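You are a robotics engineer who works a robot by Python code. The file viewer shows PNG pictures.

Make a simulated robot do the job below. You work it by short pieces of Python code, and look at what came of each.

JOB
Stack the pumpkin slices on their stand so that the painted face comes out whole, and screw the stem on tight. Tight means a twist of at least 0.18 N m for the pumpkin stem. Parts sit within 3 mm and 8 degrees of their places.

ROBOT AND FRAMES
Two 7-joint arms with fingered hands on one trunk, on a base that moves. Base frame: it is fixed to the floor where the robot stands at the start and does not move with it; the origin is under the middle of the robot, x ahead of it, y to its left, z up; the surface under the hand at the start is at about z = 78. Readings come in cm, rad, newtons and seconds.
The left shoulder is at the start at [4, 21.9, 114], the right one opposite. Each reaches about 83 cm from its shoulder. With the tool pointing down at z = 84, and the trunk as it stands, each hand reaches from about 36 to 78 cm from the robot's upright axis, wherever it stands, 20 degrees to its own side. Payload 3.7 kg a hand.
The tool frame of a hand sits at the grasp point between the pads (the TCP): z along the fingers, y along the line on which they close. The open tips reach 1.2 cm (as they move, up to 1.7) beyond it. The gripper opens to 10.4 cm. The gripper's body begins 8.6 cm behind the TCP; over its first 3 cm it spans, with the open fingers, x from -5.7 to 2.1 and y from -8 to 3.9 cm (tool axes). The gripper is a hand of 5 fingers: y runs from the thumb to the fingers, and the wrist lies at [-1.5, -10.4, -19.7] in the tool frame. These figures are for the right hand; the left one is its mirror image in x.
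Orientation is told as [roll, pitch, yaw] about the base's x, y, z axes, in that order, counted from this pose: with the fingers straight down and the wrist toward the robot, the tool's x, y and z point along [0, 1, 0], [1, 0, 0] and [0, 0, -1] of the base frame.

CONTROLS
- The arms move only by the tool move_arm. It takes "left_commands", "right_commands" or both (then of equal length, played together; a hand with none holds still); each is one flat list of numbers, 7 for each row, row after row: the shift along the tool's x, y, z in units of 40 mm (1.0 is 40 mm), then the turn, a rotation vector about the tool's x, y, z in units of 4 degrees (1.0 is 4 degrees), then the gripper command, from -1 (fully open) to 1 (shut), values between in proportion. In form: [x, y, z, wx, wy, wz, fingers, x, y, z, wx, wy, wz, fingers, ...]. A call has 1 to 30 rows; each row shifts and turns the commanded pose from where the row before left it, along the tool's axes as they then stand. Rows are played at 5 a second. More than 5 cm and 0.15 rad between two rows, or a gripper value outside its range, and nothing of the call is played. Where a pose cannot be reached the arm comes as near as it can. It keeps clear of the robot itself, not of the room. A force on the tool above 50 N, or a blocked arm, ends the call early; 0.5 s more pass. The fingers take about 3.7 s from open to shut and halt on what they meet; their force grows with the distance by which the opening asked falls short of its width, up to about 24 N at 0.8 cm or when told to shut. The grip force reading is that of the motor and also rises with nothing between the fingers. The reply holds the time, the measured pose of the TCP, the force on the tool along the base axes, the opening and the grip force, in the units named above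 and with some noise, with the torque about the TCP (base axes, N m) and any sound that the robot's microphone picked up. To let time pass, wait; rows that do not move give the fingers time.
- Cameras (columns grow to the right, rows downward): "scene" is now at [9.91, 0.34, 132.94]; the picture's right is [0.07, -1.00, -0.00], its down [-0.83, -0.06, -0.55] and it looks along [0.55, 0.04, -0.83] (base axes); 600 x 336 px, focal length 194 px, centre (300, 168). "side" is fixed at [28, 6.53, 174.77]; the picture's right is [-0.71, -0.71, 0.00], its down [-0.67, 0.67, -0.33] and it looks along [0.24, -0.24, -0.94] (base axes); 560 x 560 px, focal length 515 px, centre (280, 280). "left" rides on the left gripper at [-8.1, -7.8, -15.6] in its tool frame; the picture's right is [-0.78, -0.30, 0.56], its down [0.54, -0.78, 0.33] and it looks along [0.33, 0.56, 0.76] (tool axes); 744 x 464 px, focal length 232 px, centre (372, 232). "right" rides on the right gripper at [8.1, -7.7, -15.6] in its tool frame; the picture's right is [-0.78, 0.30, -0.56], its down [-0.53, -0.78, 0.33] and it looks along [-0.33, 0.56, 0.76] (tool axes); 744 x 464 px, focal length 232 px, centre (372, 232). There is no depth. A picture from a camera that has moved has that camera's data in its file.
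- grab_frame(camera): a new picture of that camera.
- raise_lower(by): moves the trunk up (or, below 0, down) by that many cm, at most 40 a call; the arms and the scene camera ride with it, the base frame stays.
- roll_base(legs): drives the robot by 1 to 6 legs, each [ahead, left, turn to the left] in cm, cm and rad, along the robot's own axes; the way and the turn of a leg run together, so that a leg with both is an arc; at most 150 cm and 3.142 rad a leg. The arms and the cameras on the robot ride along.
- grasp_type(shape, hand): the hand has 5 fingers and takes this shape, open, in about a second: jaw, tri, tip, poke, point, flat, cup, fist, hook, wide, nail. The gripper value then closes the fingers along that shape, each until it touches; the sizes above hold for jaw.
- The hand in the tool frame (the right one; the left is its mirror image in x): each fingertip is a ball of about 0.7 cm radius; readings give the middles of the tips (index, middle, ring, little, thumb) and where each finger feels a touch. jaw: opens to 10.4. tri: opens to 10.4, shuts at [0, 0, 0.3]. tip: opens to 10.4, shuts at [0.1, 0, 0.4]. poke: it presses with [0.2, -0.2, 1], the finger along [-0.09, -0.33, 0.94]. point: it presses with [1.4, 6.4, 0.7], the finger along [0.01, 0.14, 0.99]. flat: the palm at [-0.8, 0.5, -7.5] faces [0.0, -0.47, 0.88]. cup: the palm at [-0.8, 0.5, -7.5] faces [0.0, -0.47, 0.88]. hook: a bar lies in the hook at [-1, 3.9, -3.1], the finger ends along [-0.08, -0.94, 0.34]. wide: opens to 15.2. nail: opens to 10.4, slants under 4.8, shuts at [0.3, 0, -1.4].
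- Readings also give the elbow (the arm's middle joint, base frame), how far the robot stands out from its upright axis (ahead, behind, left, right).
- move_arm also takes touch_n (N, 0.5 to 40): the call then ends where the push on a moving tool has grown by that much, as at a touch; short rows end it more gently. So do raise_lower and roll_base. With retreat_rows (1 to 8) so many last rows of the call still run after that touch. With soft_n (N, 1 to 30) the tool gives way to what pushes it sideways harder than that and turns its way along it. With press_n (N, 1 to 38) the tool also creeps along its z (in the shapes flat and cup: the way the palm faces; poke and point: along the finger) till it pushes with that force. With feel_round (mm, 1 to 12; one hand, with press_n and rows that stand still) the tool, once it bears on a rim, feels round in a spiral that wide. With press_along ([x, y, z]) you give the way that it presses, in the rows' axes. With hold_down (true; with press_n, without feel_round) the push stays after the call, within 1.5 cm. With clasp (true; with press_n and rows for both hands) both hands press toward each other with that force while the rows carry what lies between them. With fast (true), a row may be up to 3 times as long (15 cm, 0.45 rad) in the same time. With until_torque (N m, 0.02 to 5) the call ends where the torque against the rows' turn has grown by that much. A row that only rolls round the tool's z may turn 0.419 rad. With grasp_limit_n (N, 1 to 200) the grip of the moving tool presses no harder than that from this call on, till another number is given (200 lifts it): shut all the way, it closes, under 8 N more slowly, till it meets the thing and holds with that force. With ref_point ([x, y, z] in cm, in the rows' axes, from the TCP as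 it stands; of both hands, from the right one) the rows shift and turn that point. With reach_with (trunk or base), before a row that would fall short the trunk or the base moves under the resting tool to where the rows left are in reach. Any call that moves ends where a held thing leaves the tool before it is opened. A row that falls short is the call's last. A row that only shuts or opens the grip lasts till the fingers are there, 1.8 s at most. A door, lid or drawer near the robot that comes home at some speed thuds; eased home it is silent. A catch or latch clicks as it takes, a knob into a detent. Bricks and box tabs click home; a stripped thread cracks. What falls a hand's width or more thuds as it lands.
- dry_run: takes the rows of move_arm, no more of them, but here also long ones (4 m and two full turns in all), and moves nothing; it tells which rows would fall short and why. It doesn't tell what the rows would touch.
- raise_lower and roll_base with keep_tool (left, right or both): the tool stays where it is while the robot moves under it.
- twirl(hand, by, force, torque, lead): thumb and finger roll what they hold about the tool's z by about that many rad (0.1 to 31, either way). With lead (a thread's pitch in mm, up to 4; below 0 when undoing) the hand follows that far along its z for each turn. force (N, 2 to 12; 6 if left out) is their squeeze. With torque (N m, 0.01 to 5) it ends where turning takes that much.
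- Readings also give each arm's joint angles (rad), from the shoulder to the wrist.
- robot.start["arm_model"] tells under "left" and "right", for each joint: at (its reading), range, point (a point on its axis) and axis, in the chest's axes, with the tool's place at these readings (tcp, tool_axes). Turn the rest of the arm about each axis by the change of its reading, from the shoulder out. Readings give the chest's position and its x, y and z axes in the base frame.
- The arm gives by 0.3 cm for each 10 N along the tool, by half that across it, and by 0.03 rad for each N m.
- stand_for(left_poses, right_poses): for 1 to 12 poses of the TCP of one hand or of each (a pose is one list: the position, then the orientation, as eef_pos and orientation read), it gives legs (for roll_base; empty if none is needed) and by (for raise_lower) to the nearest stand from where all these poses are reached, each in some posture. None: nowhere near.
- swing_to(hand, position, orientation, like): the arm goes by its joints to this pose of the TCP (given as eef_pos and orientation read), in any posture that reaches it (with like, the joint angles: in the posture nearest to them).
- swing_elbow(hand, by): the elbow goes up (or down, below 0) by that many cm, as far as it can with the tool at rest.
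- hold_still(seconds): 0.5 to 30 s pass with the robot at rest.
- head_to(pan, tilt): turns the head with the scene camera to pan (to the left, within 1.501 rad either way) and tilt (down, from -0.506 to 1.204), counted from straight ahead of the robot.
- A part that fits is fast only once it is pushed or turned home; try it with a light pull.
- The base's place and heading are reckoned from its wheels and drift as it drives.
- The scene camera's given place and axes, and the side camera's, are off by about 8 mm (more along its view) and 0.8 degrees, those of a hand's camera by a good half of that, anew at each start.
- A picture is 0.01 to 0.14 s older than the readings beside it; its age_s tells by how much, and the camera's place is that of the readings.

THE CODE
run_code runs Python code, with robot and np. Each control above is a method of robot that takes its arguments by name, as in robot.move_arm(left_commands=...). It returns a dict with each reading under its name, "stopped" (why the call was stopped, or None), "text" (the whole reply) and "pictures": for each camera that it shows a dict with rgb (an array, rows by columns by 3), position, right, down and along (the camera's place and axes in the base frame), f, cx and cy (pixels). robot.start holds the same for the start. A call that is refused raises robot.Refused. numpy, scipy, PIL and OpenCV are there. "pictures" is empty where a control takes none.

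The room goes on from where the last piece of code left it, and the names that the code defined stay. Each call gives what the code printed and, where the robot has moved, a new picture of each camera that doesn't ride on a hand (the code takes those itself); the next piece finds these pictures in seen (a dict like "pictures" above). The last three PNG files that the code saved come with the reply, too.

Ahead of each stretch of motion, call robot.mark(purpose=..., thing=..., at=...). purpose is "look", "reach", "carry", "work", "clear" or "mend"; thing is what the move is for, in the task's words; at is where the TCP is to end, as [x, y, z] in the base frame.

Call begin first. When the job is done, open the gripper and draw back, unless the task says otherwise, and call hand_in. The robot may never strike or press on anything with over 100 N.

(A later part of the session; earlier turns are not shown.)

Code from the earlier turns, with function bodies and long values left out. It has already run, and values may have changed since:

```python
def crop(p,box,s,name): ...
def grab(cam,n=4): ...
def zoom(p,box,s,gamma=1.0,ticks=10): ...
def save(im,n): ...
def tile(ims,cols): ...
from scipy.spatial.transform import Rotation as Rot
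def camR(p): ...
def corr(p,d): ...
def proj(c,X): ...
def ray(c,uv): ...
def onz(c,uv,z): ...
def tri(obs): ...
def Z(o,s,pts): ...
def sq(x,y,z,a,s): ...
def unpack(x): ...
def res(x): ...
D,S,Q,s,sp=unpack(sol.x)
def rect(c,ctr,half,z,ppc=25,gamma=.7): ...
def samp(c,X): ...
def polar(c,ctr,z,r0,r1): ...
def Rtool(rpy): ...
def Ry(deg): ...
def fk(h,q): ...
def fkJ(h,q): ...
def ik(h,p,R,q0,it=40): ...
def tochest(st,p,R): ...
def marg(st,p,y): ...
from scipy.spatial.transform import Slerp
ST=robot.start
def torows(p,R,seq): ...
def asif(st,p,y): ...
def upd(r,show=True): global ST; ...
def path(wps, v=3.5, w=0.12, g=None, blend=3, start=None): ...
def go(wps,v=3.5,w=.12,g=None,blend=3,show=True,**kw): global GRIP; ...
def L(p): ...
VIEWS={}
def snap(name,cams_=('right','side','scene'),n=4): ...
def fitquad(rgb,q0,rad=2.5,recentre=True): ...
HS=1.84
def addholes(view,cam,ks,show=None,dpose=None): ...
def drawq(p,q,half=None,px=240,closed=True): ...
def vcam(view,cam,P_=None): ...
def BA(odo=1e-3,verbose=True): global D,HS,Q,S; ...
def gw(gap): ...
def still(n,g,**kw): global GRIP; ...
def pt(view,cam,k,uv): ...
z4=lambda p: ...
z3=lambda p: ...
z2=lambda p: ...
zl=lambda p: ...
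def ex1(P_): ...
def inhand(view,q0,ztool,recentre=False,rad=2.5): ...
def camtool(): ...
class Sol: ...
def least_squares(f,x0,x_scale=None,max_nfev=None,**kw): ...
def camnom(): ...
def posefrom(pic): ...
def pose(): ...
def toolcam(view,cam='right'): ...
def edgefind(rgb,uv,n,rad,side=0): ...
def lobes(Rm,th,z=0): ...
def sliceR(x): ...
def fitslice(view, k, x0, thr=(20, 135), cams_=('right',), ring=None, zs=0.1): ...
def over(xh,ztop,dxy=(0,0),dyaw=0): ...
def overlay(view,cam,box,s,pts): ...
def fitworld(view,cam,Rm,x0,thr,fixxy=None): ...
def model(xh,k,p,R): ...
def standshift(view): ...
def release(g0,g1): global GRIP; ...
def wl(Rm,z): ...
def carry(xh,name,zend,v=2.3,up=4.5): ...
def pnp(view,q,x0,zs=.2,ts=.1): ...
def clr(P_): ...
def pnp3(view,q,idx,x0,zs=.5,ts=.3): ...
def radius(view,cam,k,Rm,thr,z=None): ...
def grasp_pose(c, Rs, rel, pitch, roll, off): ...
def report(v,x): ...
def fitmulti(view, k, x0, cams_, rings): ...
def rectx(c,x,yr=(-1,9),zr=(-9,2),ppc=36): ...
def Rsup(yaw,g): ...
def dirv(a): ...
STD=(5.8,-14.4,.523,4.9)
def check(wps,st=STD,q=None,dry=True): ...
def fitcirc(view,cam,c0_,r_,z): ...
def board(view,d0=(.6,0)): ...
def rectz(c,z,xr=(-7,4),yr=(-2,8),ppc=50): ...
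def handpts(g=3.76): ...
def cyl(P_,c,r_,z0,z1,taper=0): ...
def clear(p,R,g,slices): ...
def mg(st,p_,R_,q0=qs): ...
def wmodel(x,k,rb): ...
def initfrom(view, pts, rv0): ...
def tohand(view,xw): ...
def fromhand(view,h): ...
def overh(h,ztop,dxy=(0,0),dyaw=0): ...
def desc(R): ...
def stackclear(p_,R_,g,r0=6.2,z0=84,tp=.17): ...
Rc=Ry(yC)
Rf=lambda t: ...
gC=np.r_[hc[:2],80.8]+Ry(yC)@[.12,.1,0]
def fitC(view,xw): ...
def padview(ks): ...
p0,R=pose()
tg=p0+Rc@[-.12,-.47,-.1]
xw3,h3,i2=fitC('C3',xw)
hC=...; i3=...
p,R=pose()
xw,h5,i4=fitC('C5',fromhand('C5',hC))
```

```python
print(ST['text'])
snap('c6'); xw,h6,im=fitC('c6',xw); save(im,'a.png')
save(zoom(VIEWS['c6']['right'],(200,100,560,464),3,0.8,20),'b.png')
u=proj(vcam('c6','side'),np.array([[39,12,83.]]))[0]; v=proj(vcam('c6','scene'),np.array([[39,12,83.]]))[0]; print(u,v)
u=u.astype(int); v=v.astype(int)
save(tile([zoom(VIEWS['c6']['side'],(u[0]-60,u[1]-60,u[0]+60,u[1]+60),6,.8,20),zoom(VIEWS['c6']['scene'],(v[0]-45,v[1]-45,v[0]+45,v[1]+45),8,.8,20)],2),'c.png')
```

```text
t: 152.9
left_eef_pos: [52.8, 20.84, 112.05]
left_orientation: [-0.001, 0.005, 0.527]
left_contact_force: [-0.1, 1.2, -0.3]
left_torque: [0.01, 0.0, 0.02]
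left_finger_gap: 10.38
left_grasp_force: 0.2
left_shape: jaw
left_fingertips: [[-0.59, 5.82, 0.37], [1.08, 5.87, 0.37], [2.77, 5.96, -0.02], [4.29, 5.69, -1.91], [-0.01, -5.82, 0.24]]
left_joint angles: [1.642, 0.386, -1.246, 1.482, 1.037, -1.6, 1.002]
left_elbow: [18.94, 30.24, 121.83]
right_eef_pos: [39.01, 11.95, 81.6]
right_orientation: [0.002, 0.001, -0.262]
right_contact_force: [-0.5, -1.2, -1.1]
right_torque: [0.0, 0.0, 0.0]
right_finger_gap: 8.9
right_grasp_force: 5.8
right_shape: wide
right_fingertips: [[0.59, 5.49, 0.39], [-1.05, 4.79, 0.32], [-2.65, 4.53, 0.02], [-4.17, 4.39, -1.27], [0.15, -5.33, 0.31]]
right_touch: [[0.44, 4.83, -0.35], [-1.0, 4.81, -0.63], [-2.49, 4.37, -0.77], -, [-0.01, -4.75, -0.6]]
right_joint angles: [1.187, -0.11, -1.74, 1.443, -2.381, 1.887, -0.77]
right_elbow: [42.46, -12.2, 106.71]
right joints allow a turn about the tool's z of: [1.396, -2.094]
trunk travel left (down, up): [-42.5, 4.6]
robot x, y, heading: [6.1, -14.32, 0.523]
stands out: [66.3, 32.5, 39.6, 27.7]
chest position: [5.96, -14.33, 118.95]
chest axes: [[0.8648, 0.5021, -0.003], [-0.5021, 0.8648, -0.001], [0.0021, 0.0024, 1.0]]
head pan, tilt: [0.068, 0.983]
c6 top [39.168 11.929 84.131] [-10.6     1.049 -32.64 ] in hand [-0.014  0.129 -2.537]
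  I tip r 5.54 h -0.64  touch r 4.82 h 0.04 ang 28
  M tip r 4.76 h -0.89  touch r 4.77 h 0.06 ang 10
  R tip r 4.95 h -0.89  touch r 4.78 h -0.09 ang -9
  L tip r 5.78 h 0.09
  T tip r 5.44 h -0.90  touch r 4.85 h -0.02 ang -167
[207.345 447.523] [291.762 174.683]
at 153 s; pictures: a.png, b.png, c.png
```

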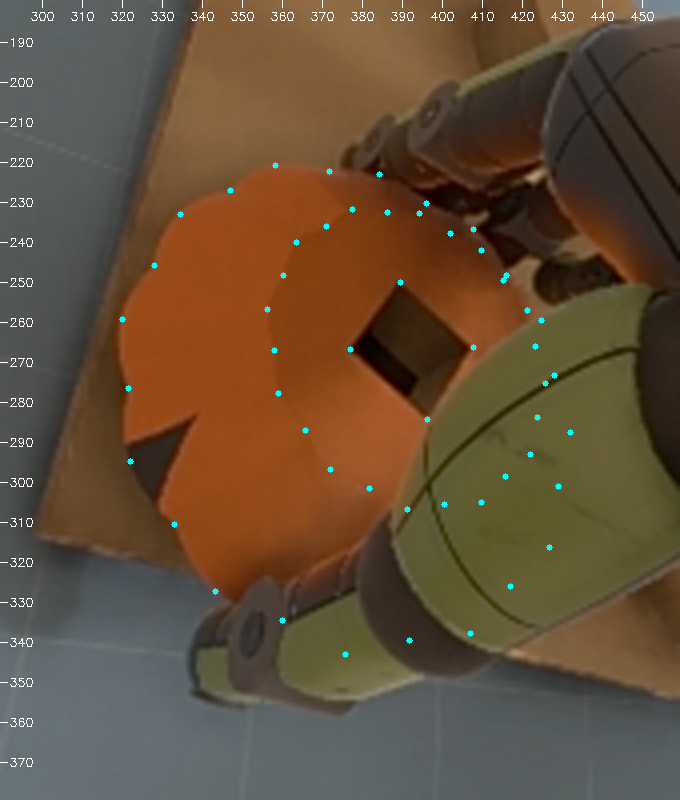

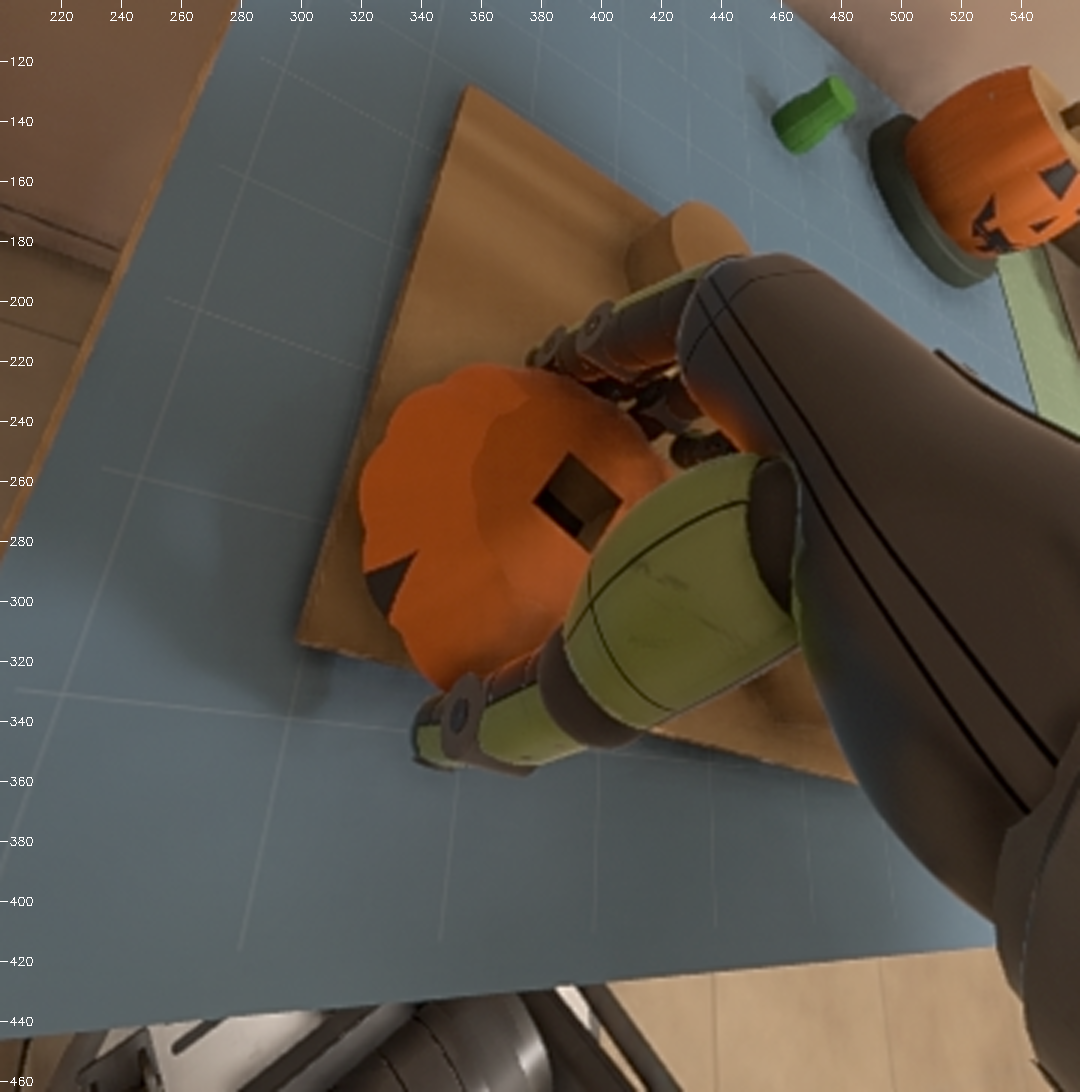

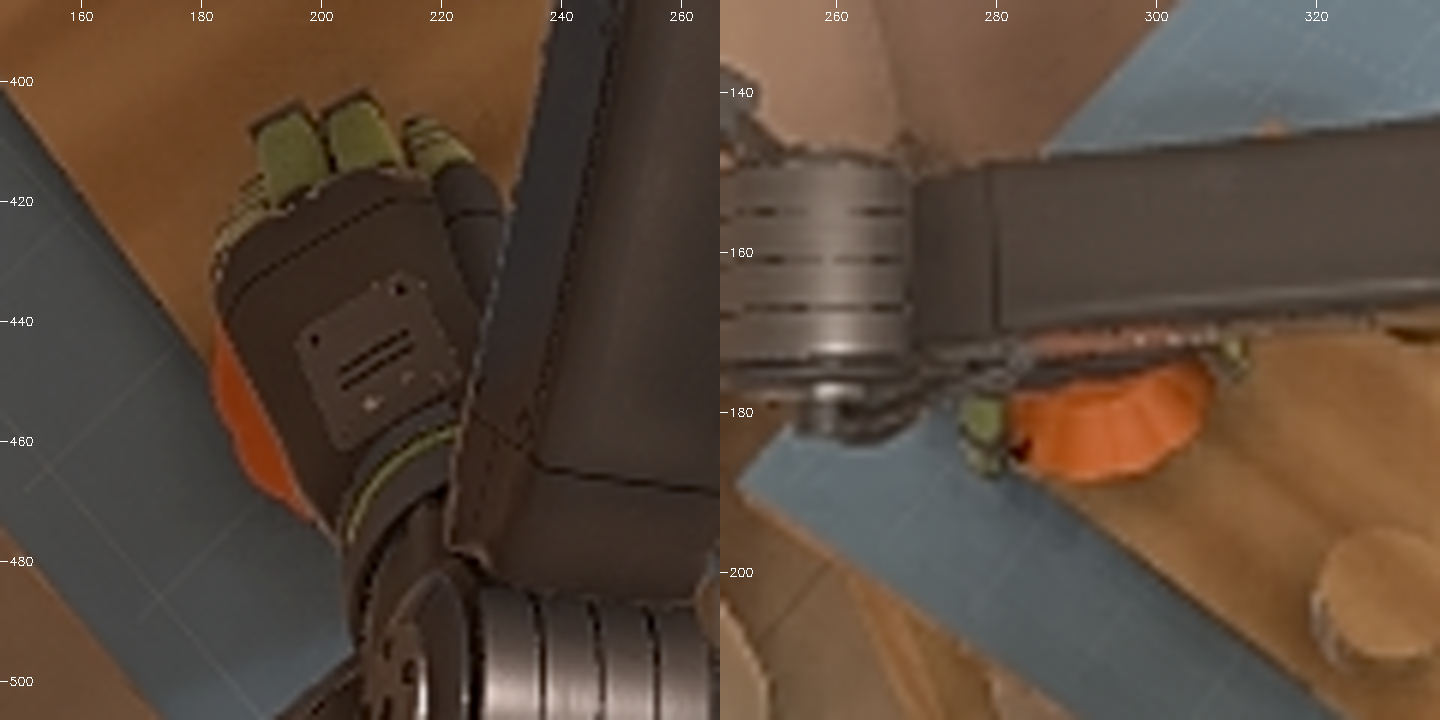

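```python
p,R=pose()
go([(p+[0,0,0.5],R)],v=0.25,blend=2,show=False)
snap('c7'); x0=xw.copy(); x0[2]+=0.45
xw,h7,im=fitC('c7',x0); save(im,'a.png')
print(pose()[0],ST['right_finger_gap'],ST['right_grasp_force'],ST['right_fingertips'],ST['right_touch'])
print('in-hand turn',np.degrees(Rot.from_matrix(h7[1]@h6[1].T).as_rotvec()))
```

```text
c7 top [39.219 11.914 84.83 ] [-11.105   0.16  -33.149] in hand [ 0.012  0.225 -2.688]
  I tip r 5.41 h -0.87  touch r 4.72 h -0.03 ang 30
  M tip r 4.61 h -1.12  touch r 4.77 h -0.13 ang 10
  R tip r 4.81 h -1.13  touch r 4.76 h -0.10 ang -8
  L tip r 5.78 h -0.04
  T tip r 5.44 h -0.93  touch r 4.83 h 0.09 ang -166
[39.    11.967 82.142] 8.6 5.5 [[0.59, 5.49, 0.39], [-1.05, 4.79, 0.32], [-2.65, 4.53, 0.02], [-4.19, 4.5, -1.4], [0.09, -5.2, 0.27]] [[0.57, 4.83, -0.47], [-1.07, 4.93, -0.69], [-2.49, 4.46, -1.0], None, [0.04, -4.6, -0.78]]
in-hand turn [-0.991 -0.52   0.429]
at 154 s; pictures: scene, side, a.png
```

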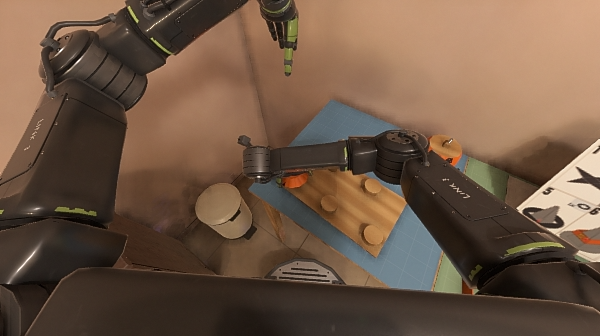

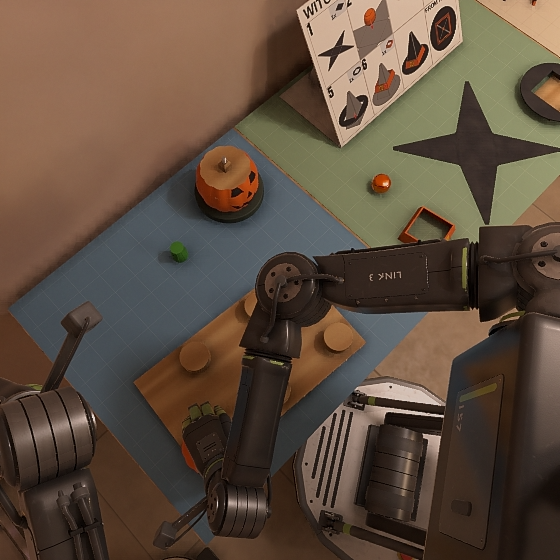

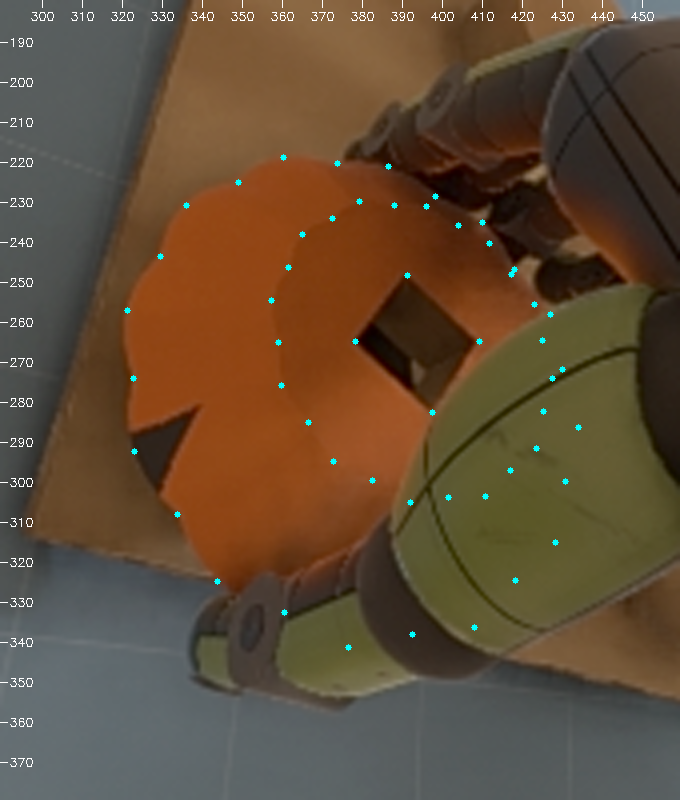

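```python
print(HS,S['P'])
p,R=pose()
pt_,Rt=overh(h7,94.4); print(pt_,desc(Rt))
sl=Slerp([0,1],Rot.from_matrix([R,Rt]))
d=pt_-p
wps=[(p+[0.6,-0.6,3.0],sl(0.05).as_matrix()),(np.r_[p[:2]+0.78*d[:2],pt_[2]+0.3],sl(0.85).as_matrix()),(pt_,Rt)]
print(len(path(wps,2.3,.08,None,5)))
print(STD)
print(robot.dry_run(right_commands=torows(p,R,[(a,b,1) for a,b in wps]))['text'].split('\n')[0])
```

```text
1.8339938792055328 [ 73.933 -25.644  79.933   0.059]
[ 73.558 -25.25   91.758] yaw 109.2 dip 78.9 roll 11.1
28
(5.8, -14.4, 0.523, 4.9)
every row is in reach
at 154 s; pictures: scene, side
```

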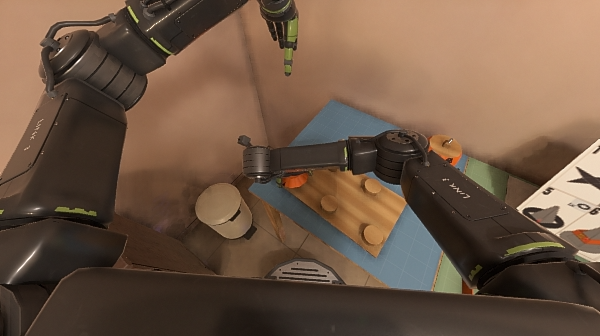

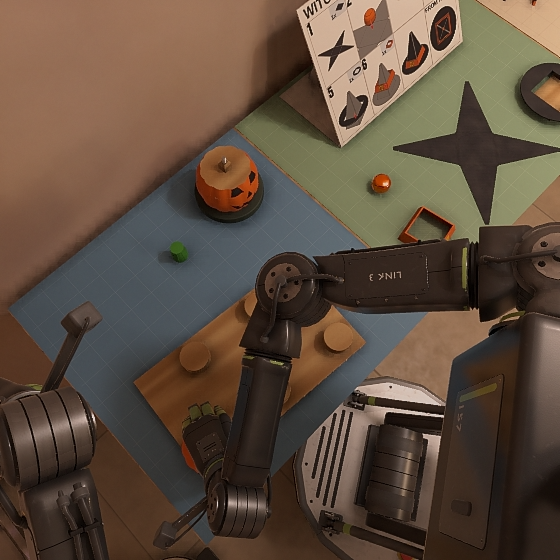

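```python
robot.mark(purpose='carry',thing='top pumpkin slice',at=[73.6,-25.3,89.2])
go(wps,v=2.3,w=.08,blend=5,show=False); print(ST['stopped'])
snap('c8'); xw,h8,im=fitC('c8',fromhand('c8',h7)); save(im,'a.png')
print(pose()[0],ST['right_finger_gap'],ST['right_grasp_force'],ST['right_fingertips'],ST['right_touch'])
print('in-hand turn',np.degrees(Rot.from_matrix(h8[1]@h7[1].T).as_rotvec()))
save(zoom(VIEWS['c8']['right'],(260,160,540,440),4,0.8,20),'b.png')
save(tile([zoom(VIEWS['c8']['side'],(175,105,285,225),6,.8,20),zoom(VIEWS['c8']['scene'],(395,105,485,195),8,.8,20)],2),'c.png')
```

```text
None
c8 top [ 73.881 -25.797  94.569] [ 0.411 -0.136  4.229] in hand [ 0.003  0.242 -2.694]
  I tip r 5.27 h -0.92  touch r 4.66 h -0.06 ang 28
  M tip r 4.52 h -1.20  touch r 4.77 h -0.03 ang 9
  R tip r 4.93 h -1.10
  L tip r 5.78 h -0.00
  T tip r 5.46 h -0.94  touch r 4.87 h -0.02 ang -167
[ 73.501 -25.407  91.92 ] 8.49 5.6 [[0.61, 5.36, 0.42], [-1.19, 4.7, 0.37], [-2.71, 4.64, -0.01], [-4.19, 4.5, -1.4], [0.09, -5.2, 0.27]] [[0.5, 4.8, -0.47], [-1.03, 4.95, -0.79], None, None, [-0.02, -4.63, -0.68]]
in-hand turn [ 0.112  0.613 -0.897]
at 161 s; pictures: scene, side, a.png, b.png, c.png
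```

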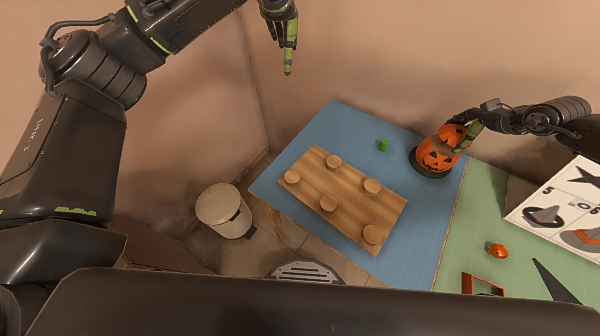

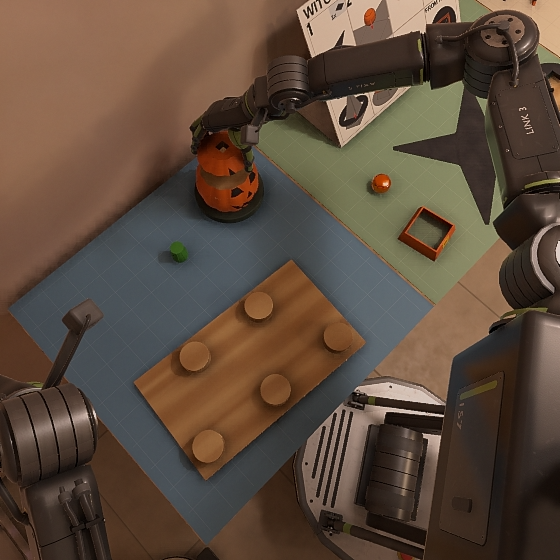

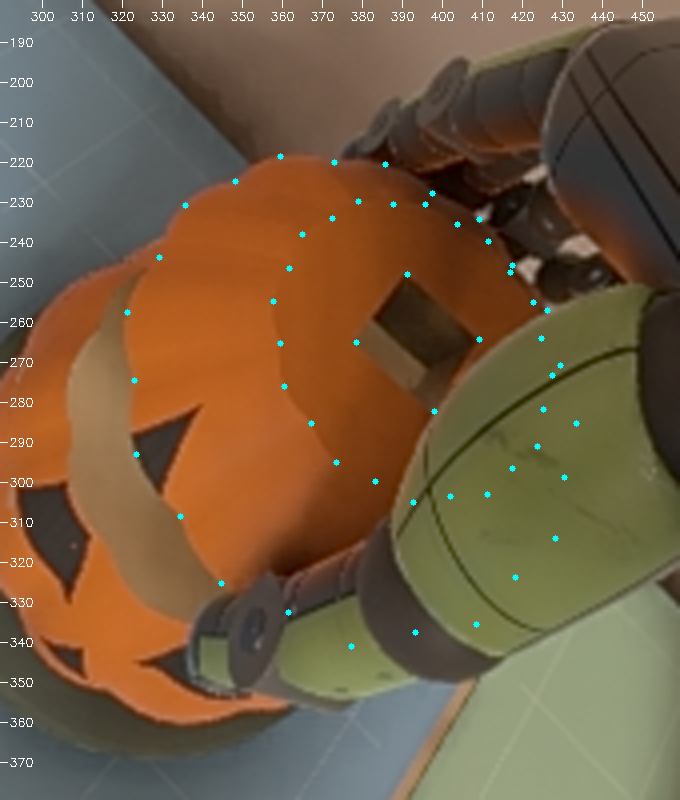

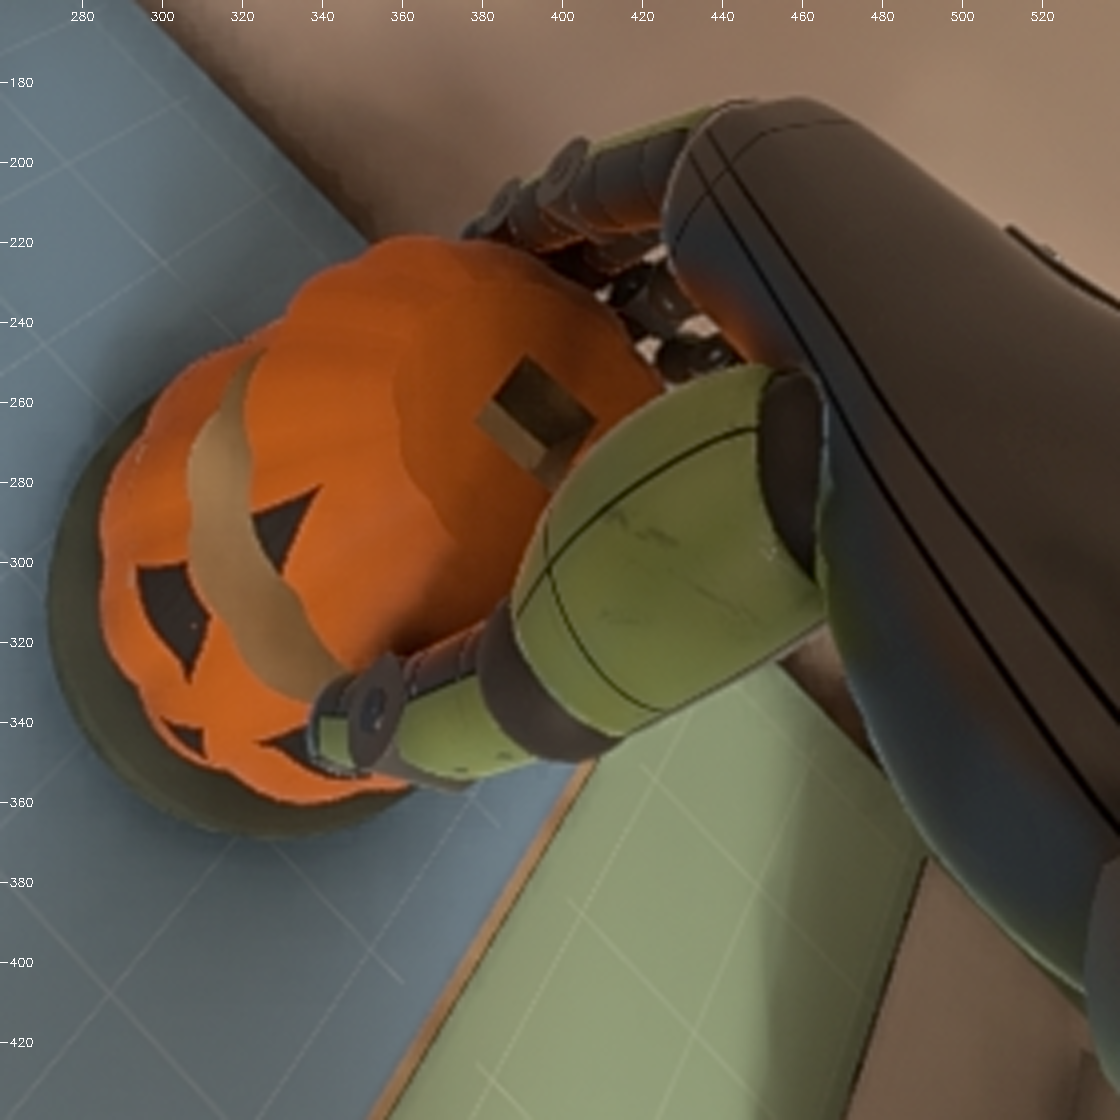

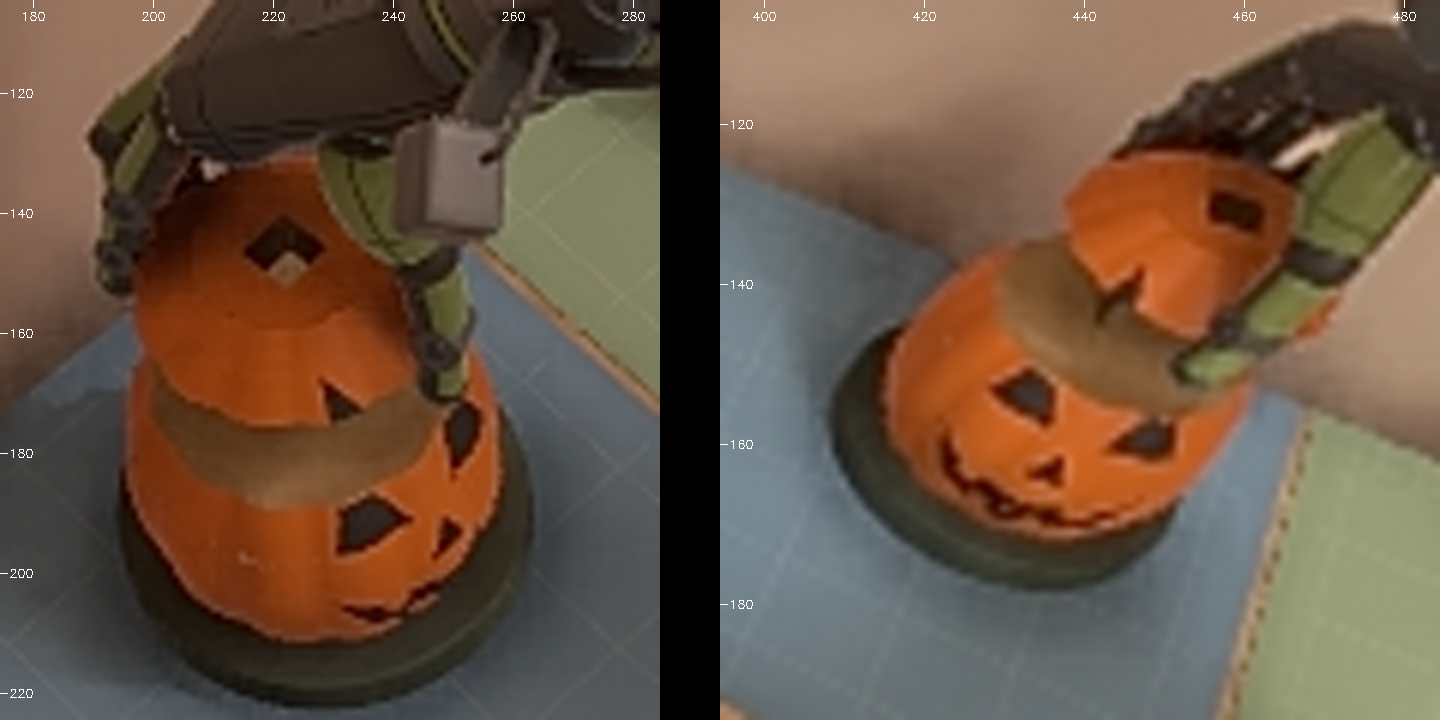

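```python
try: print(standshift('c8'))
except Exception as e: print(e)
pts=np.r_[wl(4.88,87.97)]
save(overlay('c8','right',(265,220,400,380),6,pts),'a.png')
M=Rot.from_rotvec(xw[3:]).apply(np.r_[lobes(2.83,np.radians(np.arange(0,360,15.))),lobes(4.88,np.radians(np.arange(0,360,15.)),-2),sq(0,0,0,0,HS)])+xw[:3]
save(tile([overlay('c8','side',(175,105,285,225),6,np.r_[pts,M]),overlay('c8','scene',(395,105,485,195),8,np.r_[pts,M])],2),'b.png')
```

```text
[0.013 0.107]
at 161 s; pictures: a.png, b.png
```

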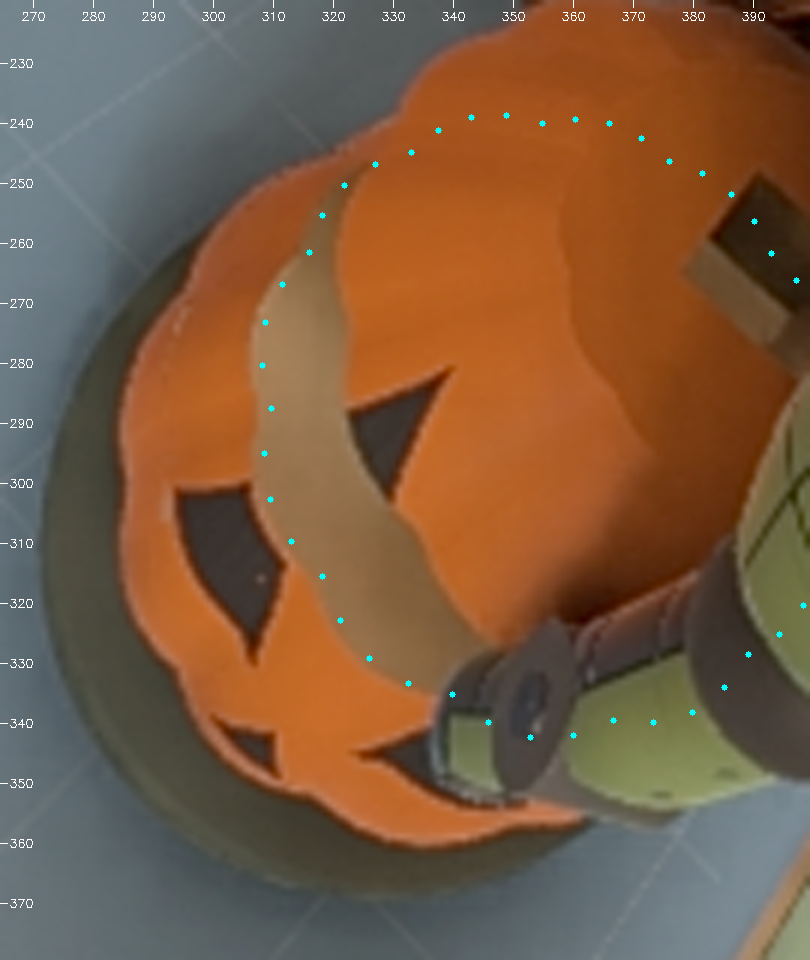

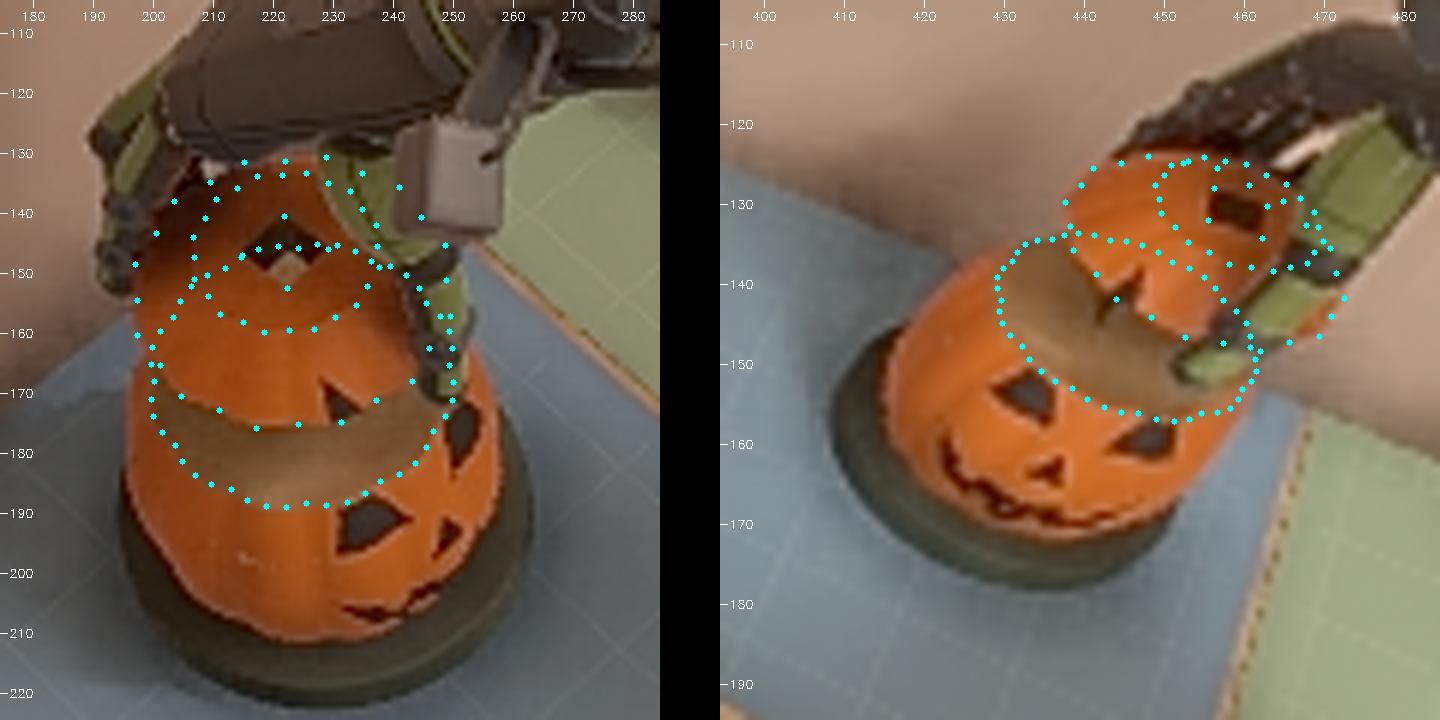

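```python
xb=fitworld('c8','right',4.88,np.r_[S['P'][:2],87.97,S['P'][3]],(75,190),fixxy=0.3)
xb2=fitworld('c8','side',4.88,np.r_[S['P'][:2],87.97,S['P'][3]],(60,205),fixxy=0.3)
pt_,Rt=overh(h8,92.0,(0,0.1)); print(pt_)
go([(pt_+[0,0,1.6],Rt),(pt_,Rt)],v=0.45,w=.02,blend=2,show=False,touch_n=4); print(ST['stopped'])
snap('c9'); xw,h9,im=fitC('c9',fromhand('c9',h8)); save(im,'a.png')
print(pose()[0],ST['right_finger_gap'],ST['right_grasp_force'],ST['right_contact_force'],ST['right_touch'])
save(overlay('c9','right',(265,210,430,385),6,np.r_[wl(4.88,87.97),[[*S['P'][:2],91.27]]]),'b.png')
save(tile([zoom(VIEWS['c9']['side'],(175,115,285,225),7,.8,20),zoom(VIEWS['c9']['scene'],(395,105,485,195),8,.8,20)],2),'c.png')
```

```text
c8 right [ 73.892 -25.523  87.641] 3.9
c8 side [ 73.989 -25.682  87.734] 3.7
[ 73.552 -25.167  89.349]
None
c9 top [ 73.776 -25.48   92.004] [ 0.144 -0.194  3.395] in hand [ 0.005  0.232 -2.709]
  I tip r 5.28 h -0.94  touch r 4.68 h -0.08 ang 29
  M tip r 4.52 h -1.23  touch r 4.72 h -0.09 ang 10
  R tip r 4.93 h -1.14
  L tip r 5.77 h -0.05
  T tip r 5.45 h -0.94  touch r 4.80 h -0.01 ang -167
[ 73.402 -25.086  89.34 ] 8.49 5.9 [-0.6, -0.1, 0.8] [[0.5, 4.81, -0.48], [-1.04, 4.89, -0.76], None, None, [0.02, -4.56, -0.68]]
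at 163 s; pictures: scene, side, a.png, b.png, c.png
```

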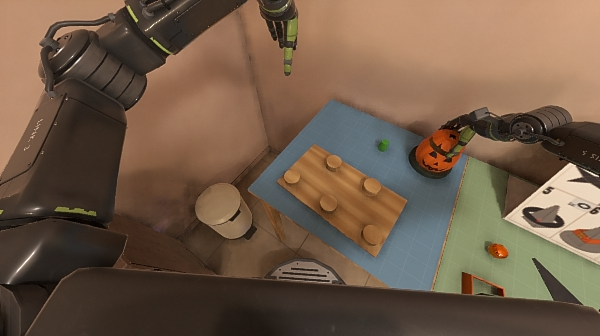

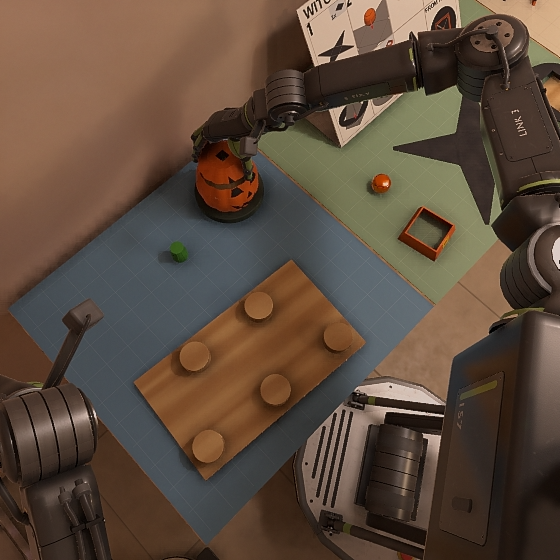

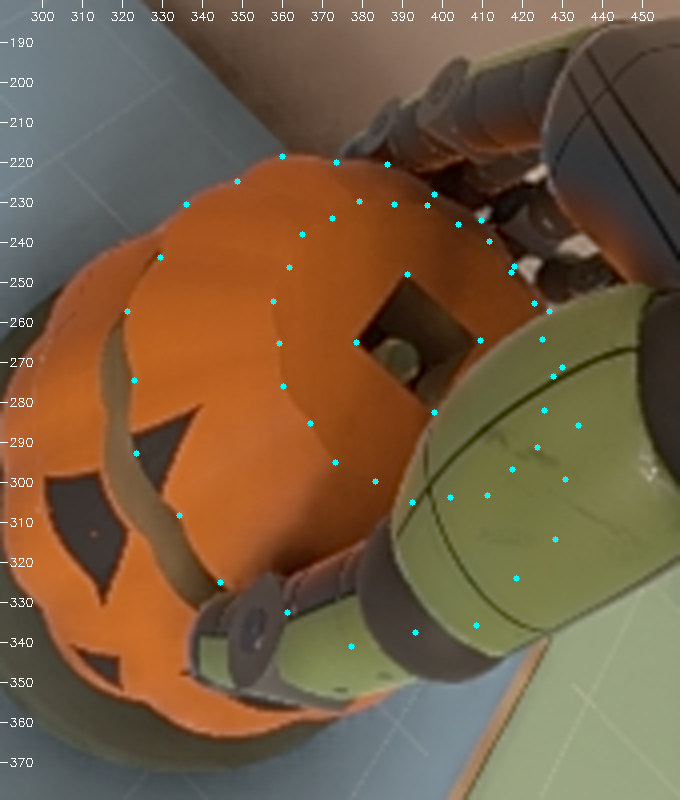

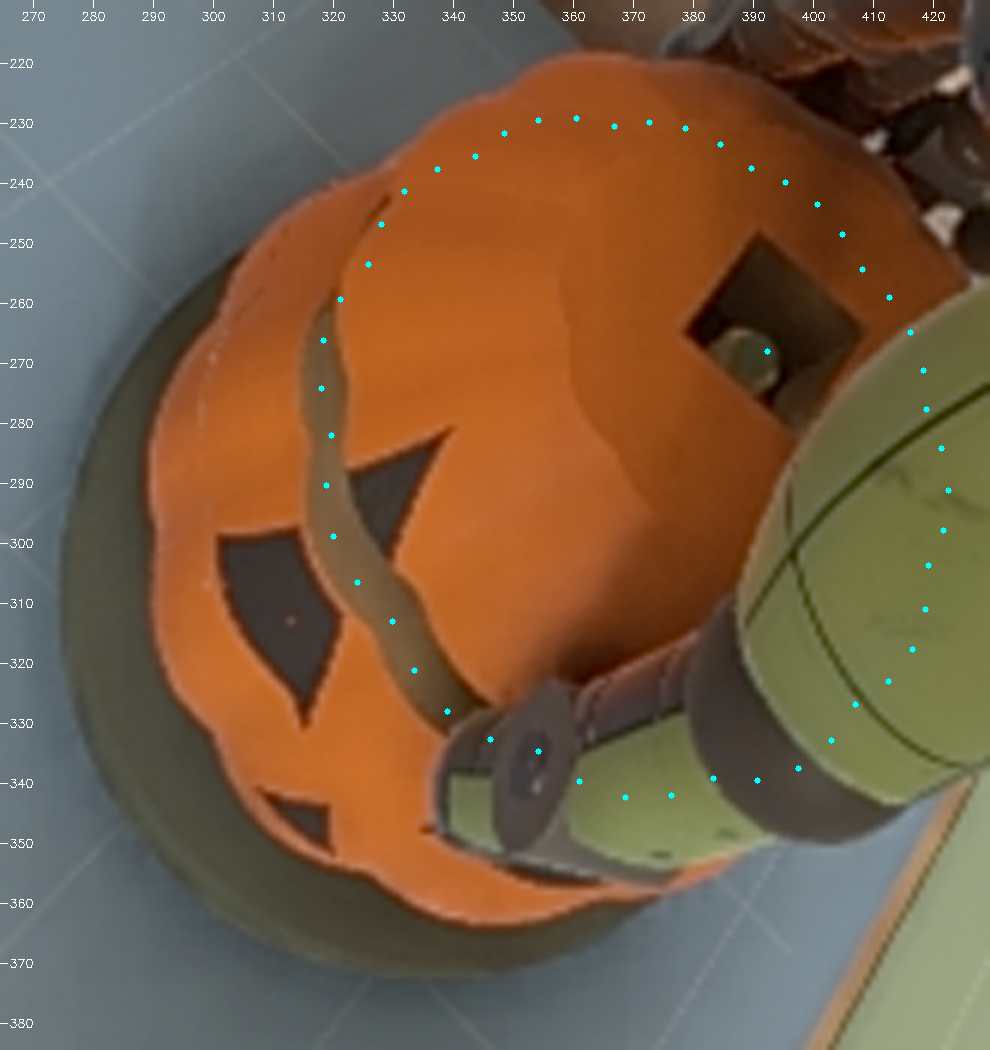

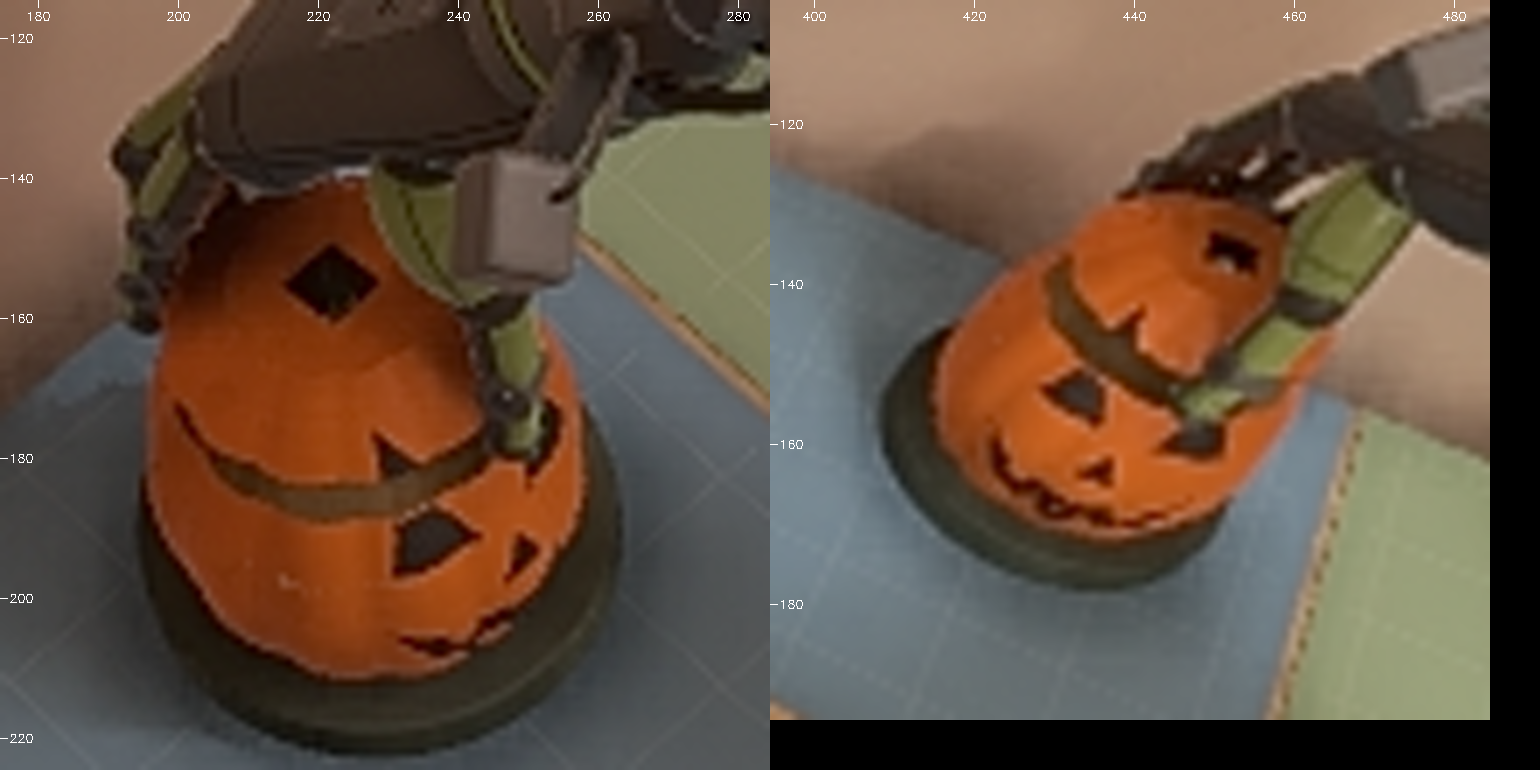

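```python
xb=fitworld('c9','right',4.88,np.r_[S['P'][:2],87.7,S['P'][3]],(92,185),fixxy=0.5)
xb2=fitworld('c9','side',4.88,np.r_[S['P'][:2],87.8,S['P'][3]],(80,195),fixxy=0.3)
c=vcam('c9','right')
for z in (90.8,91,91.27): print(z,onz(c,np.array([389.3,269.4]),z))
xs=xw.copy()
for i in range(2): xs=fitmulti('c9','C',xs,('side',),[(2.83,0),(4.88,-2)])
print('C in side',xs[:3],np.degrees(xs[3:]))
xs=xw.copy()
for i in range(2): xs=fitmulti('c9','C',xs,('side','right','scene'),[(2.83,0),(4.88,-2)])
print('C in all',xs[:3],np.degrees(xs[3:]))
cs=vcam('c9','side')
print(onz(cs,np.array([221.7,154.8]),92.0))
print(fitcirc('c9','right',S['P'],7.15,79.95))
```

```text
c9 right [ 73.873 -25.56   87.188] 4.2
c9 side [ 73.859 -25.596  88.037] 4.5
90.8 [[ 73.949 -25.557  90.8  ]]
91 [[ 73.82  -25.523  91.   ]]
91.27 [[ 73.646 -25.478  91.27 ]]
C in side [ 73.614 -25.263  92.757] [-0.719 -0.648  1.509]
C in all [ 73.719 -25.421  92.266] [-1.592  0.187  3.141]
[[ 74.222 -25.533  92.   ]]
[ 73.522 -25.547]
at 163 s; pictures: none, as the robot has not moved
```

```python
p,R=pose()
go([(p+[-0.12,0,-0.45],R)],v=0.15,blend=1,show=False,touch_n=3); print(ST['stopped'])
snap('c10'); xw,h10,im=fitC('c10',fromhand('c10',h9))
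print(pose()[0],ST['right_finger_gap'],ST['right_grasp_force'],ST['right_contact_force'],ST['right_touch'])
save(overlay('c10','right',(265,210,430,385),6,np.r_[wl(4.88,87.97),[[*S['P'][:2],91.27]],[[*xw[:2],91.27]]]),'b.png')
save(tile([zoom(VIEWS['c10']['side'],(175,115,285,225),7,.8,20),zoom(VIEWS['c10']['scene'],(395,105,485,195),8,.8,20)],2),'c.png')
```

```text
stopped in row 4 (right hand): the force on the tool changed by as much as was asked; the commanded pose now lies on the row's line, as far along as the tool got
c10 top [ 73.888 -25.403  91.874] [-0.069 -0.347  2.822] in hand [ 0.013  0.258 -2.679]
  I tip r 5.24 h -0.92  touch r 4.74 h -0.08 ang 29
  M tip r 4.56 h -1.32  touch r 4.65 h -0.85 ang 10
  R tip r 4.89 h -1.14
  L tip r 5.75 h -0.06
  T tip r 5.44 h -0.91  touch r 4.84 h 0.10 ang -166
[ 73.488 -25.024  89.24 ] 8.48 5.7 [-0.3, 0.1, 0.8] [[0.5, 4.91, -0.46], [-1.12, 4.87, 0.01], None, None, [-0.01, -4.57, -0.75]]
at 164 s; pictures: scene, side, b.png, c.png
```

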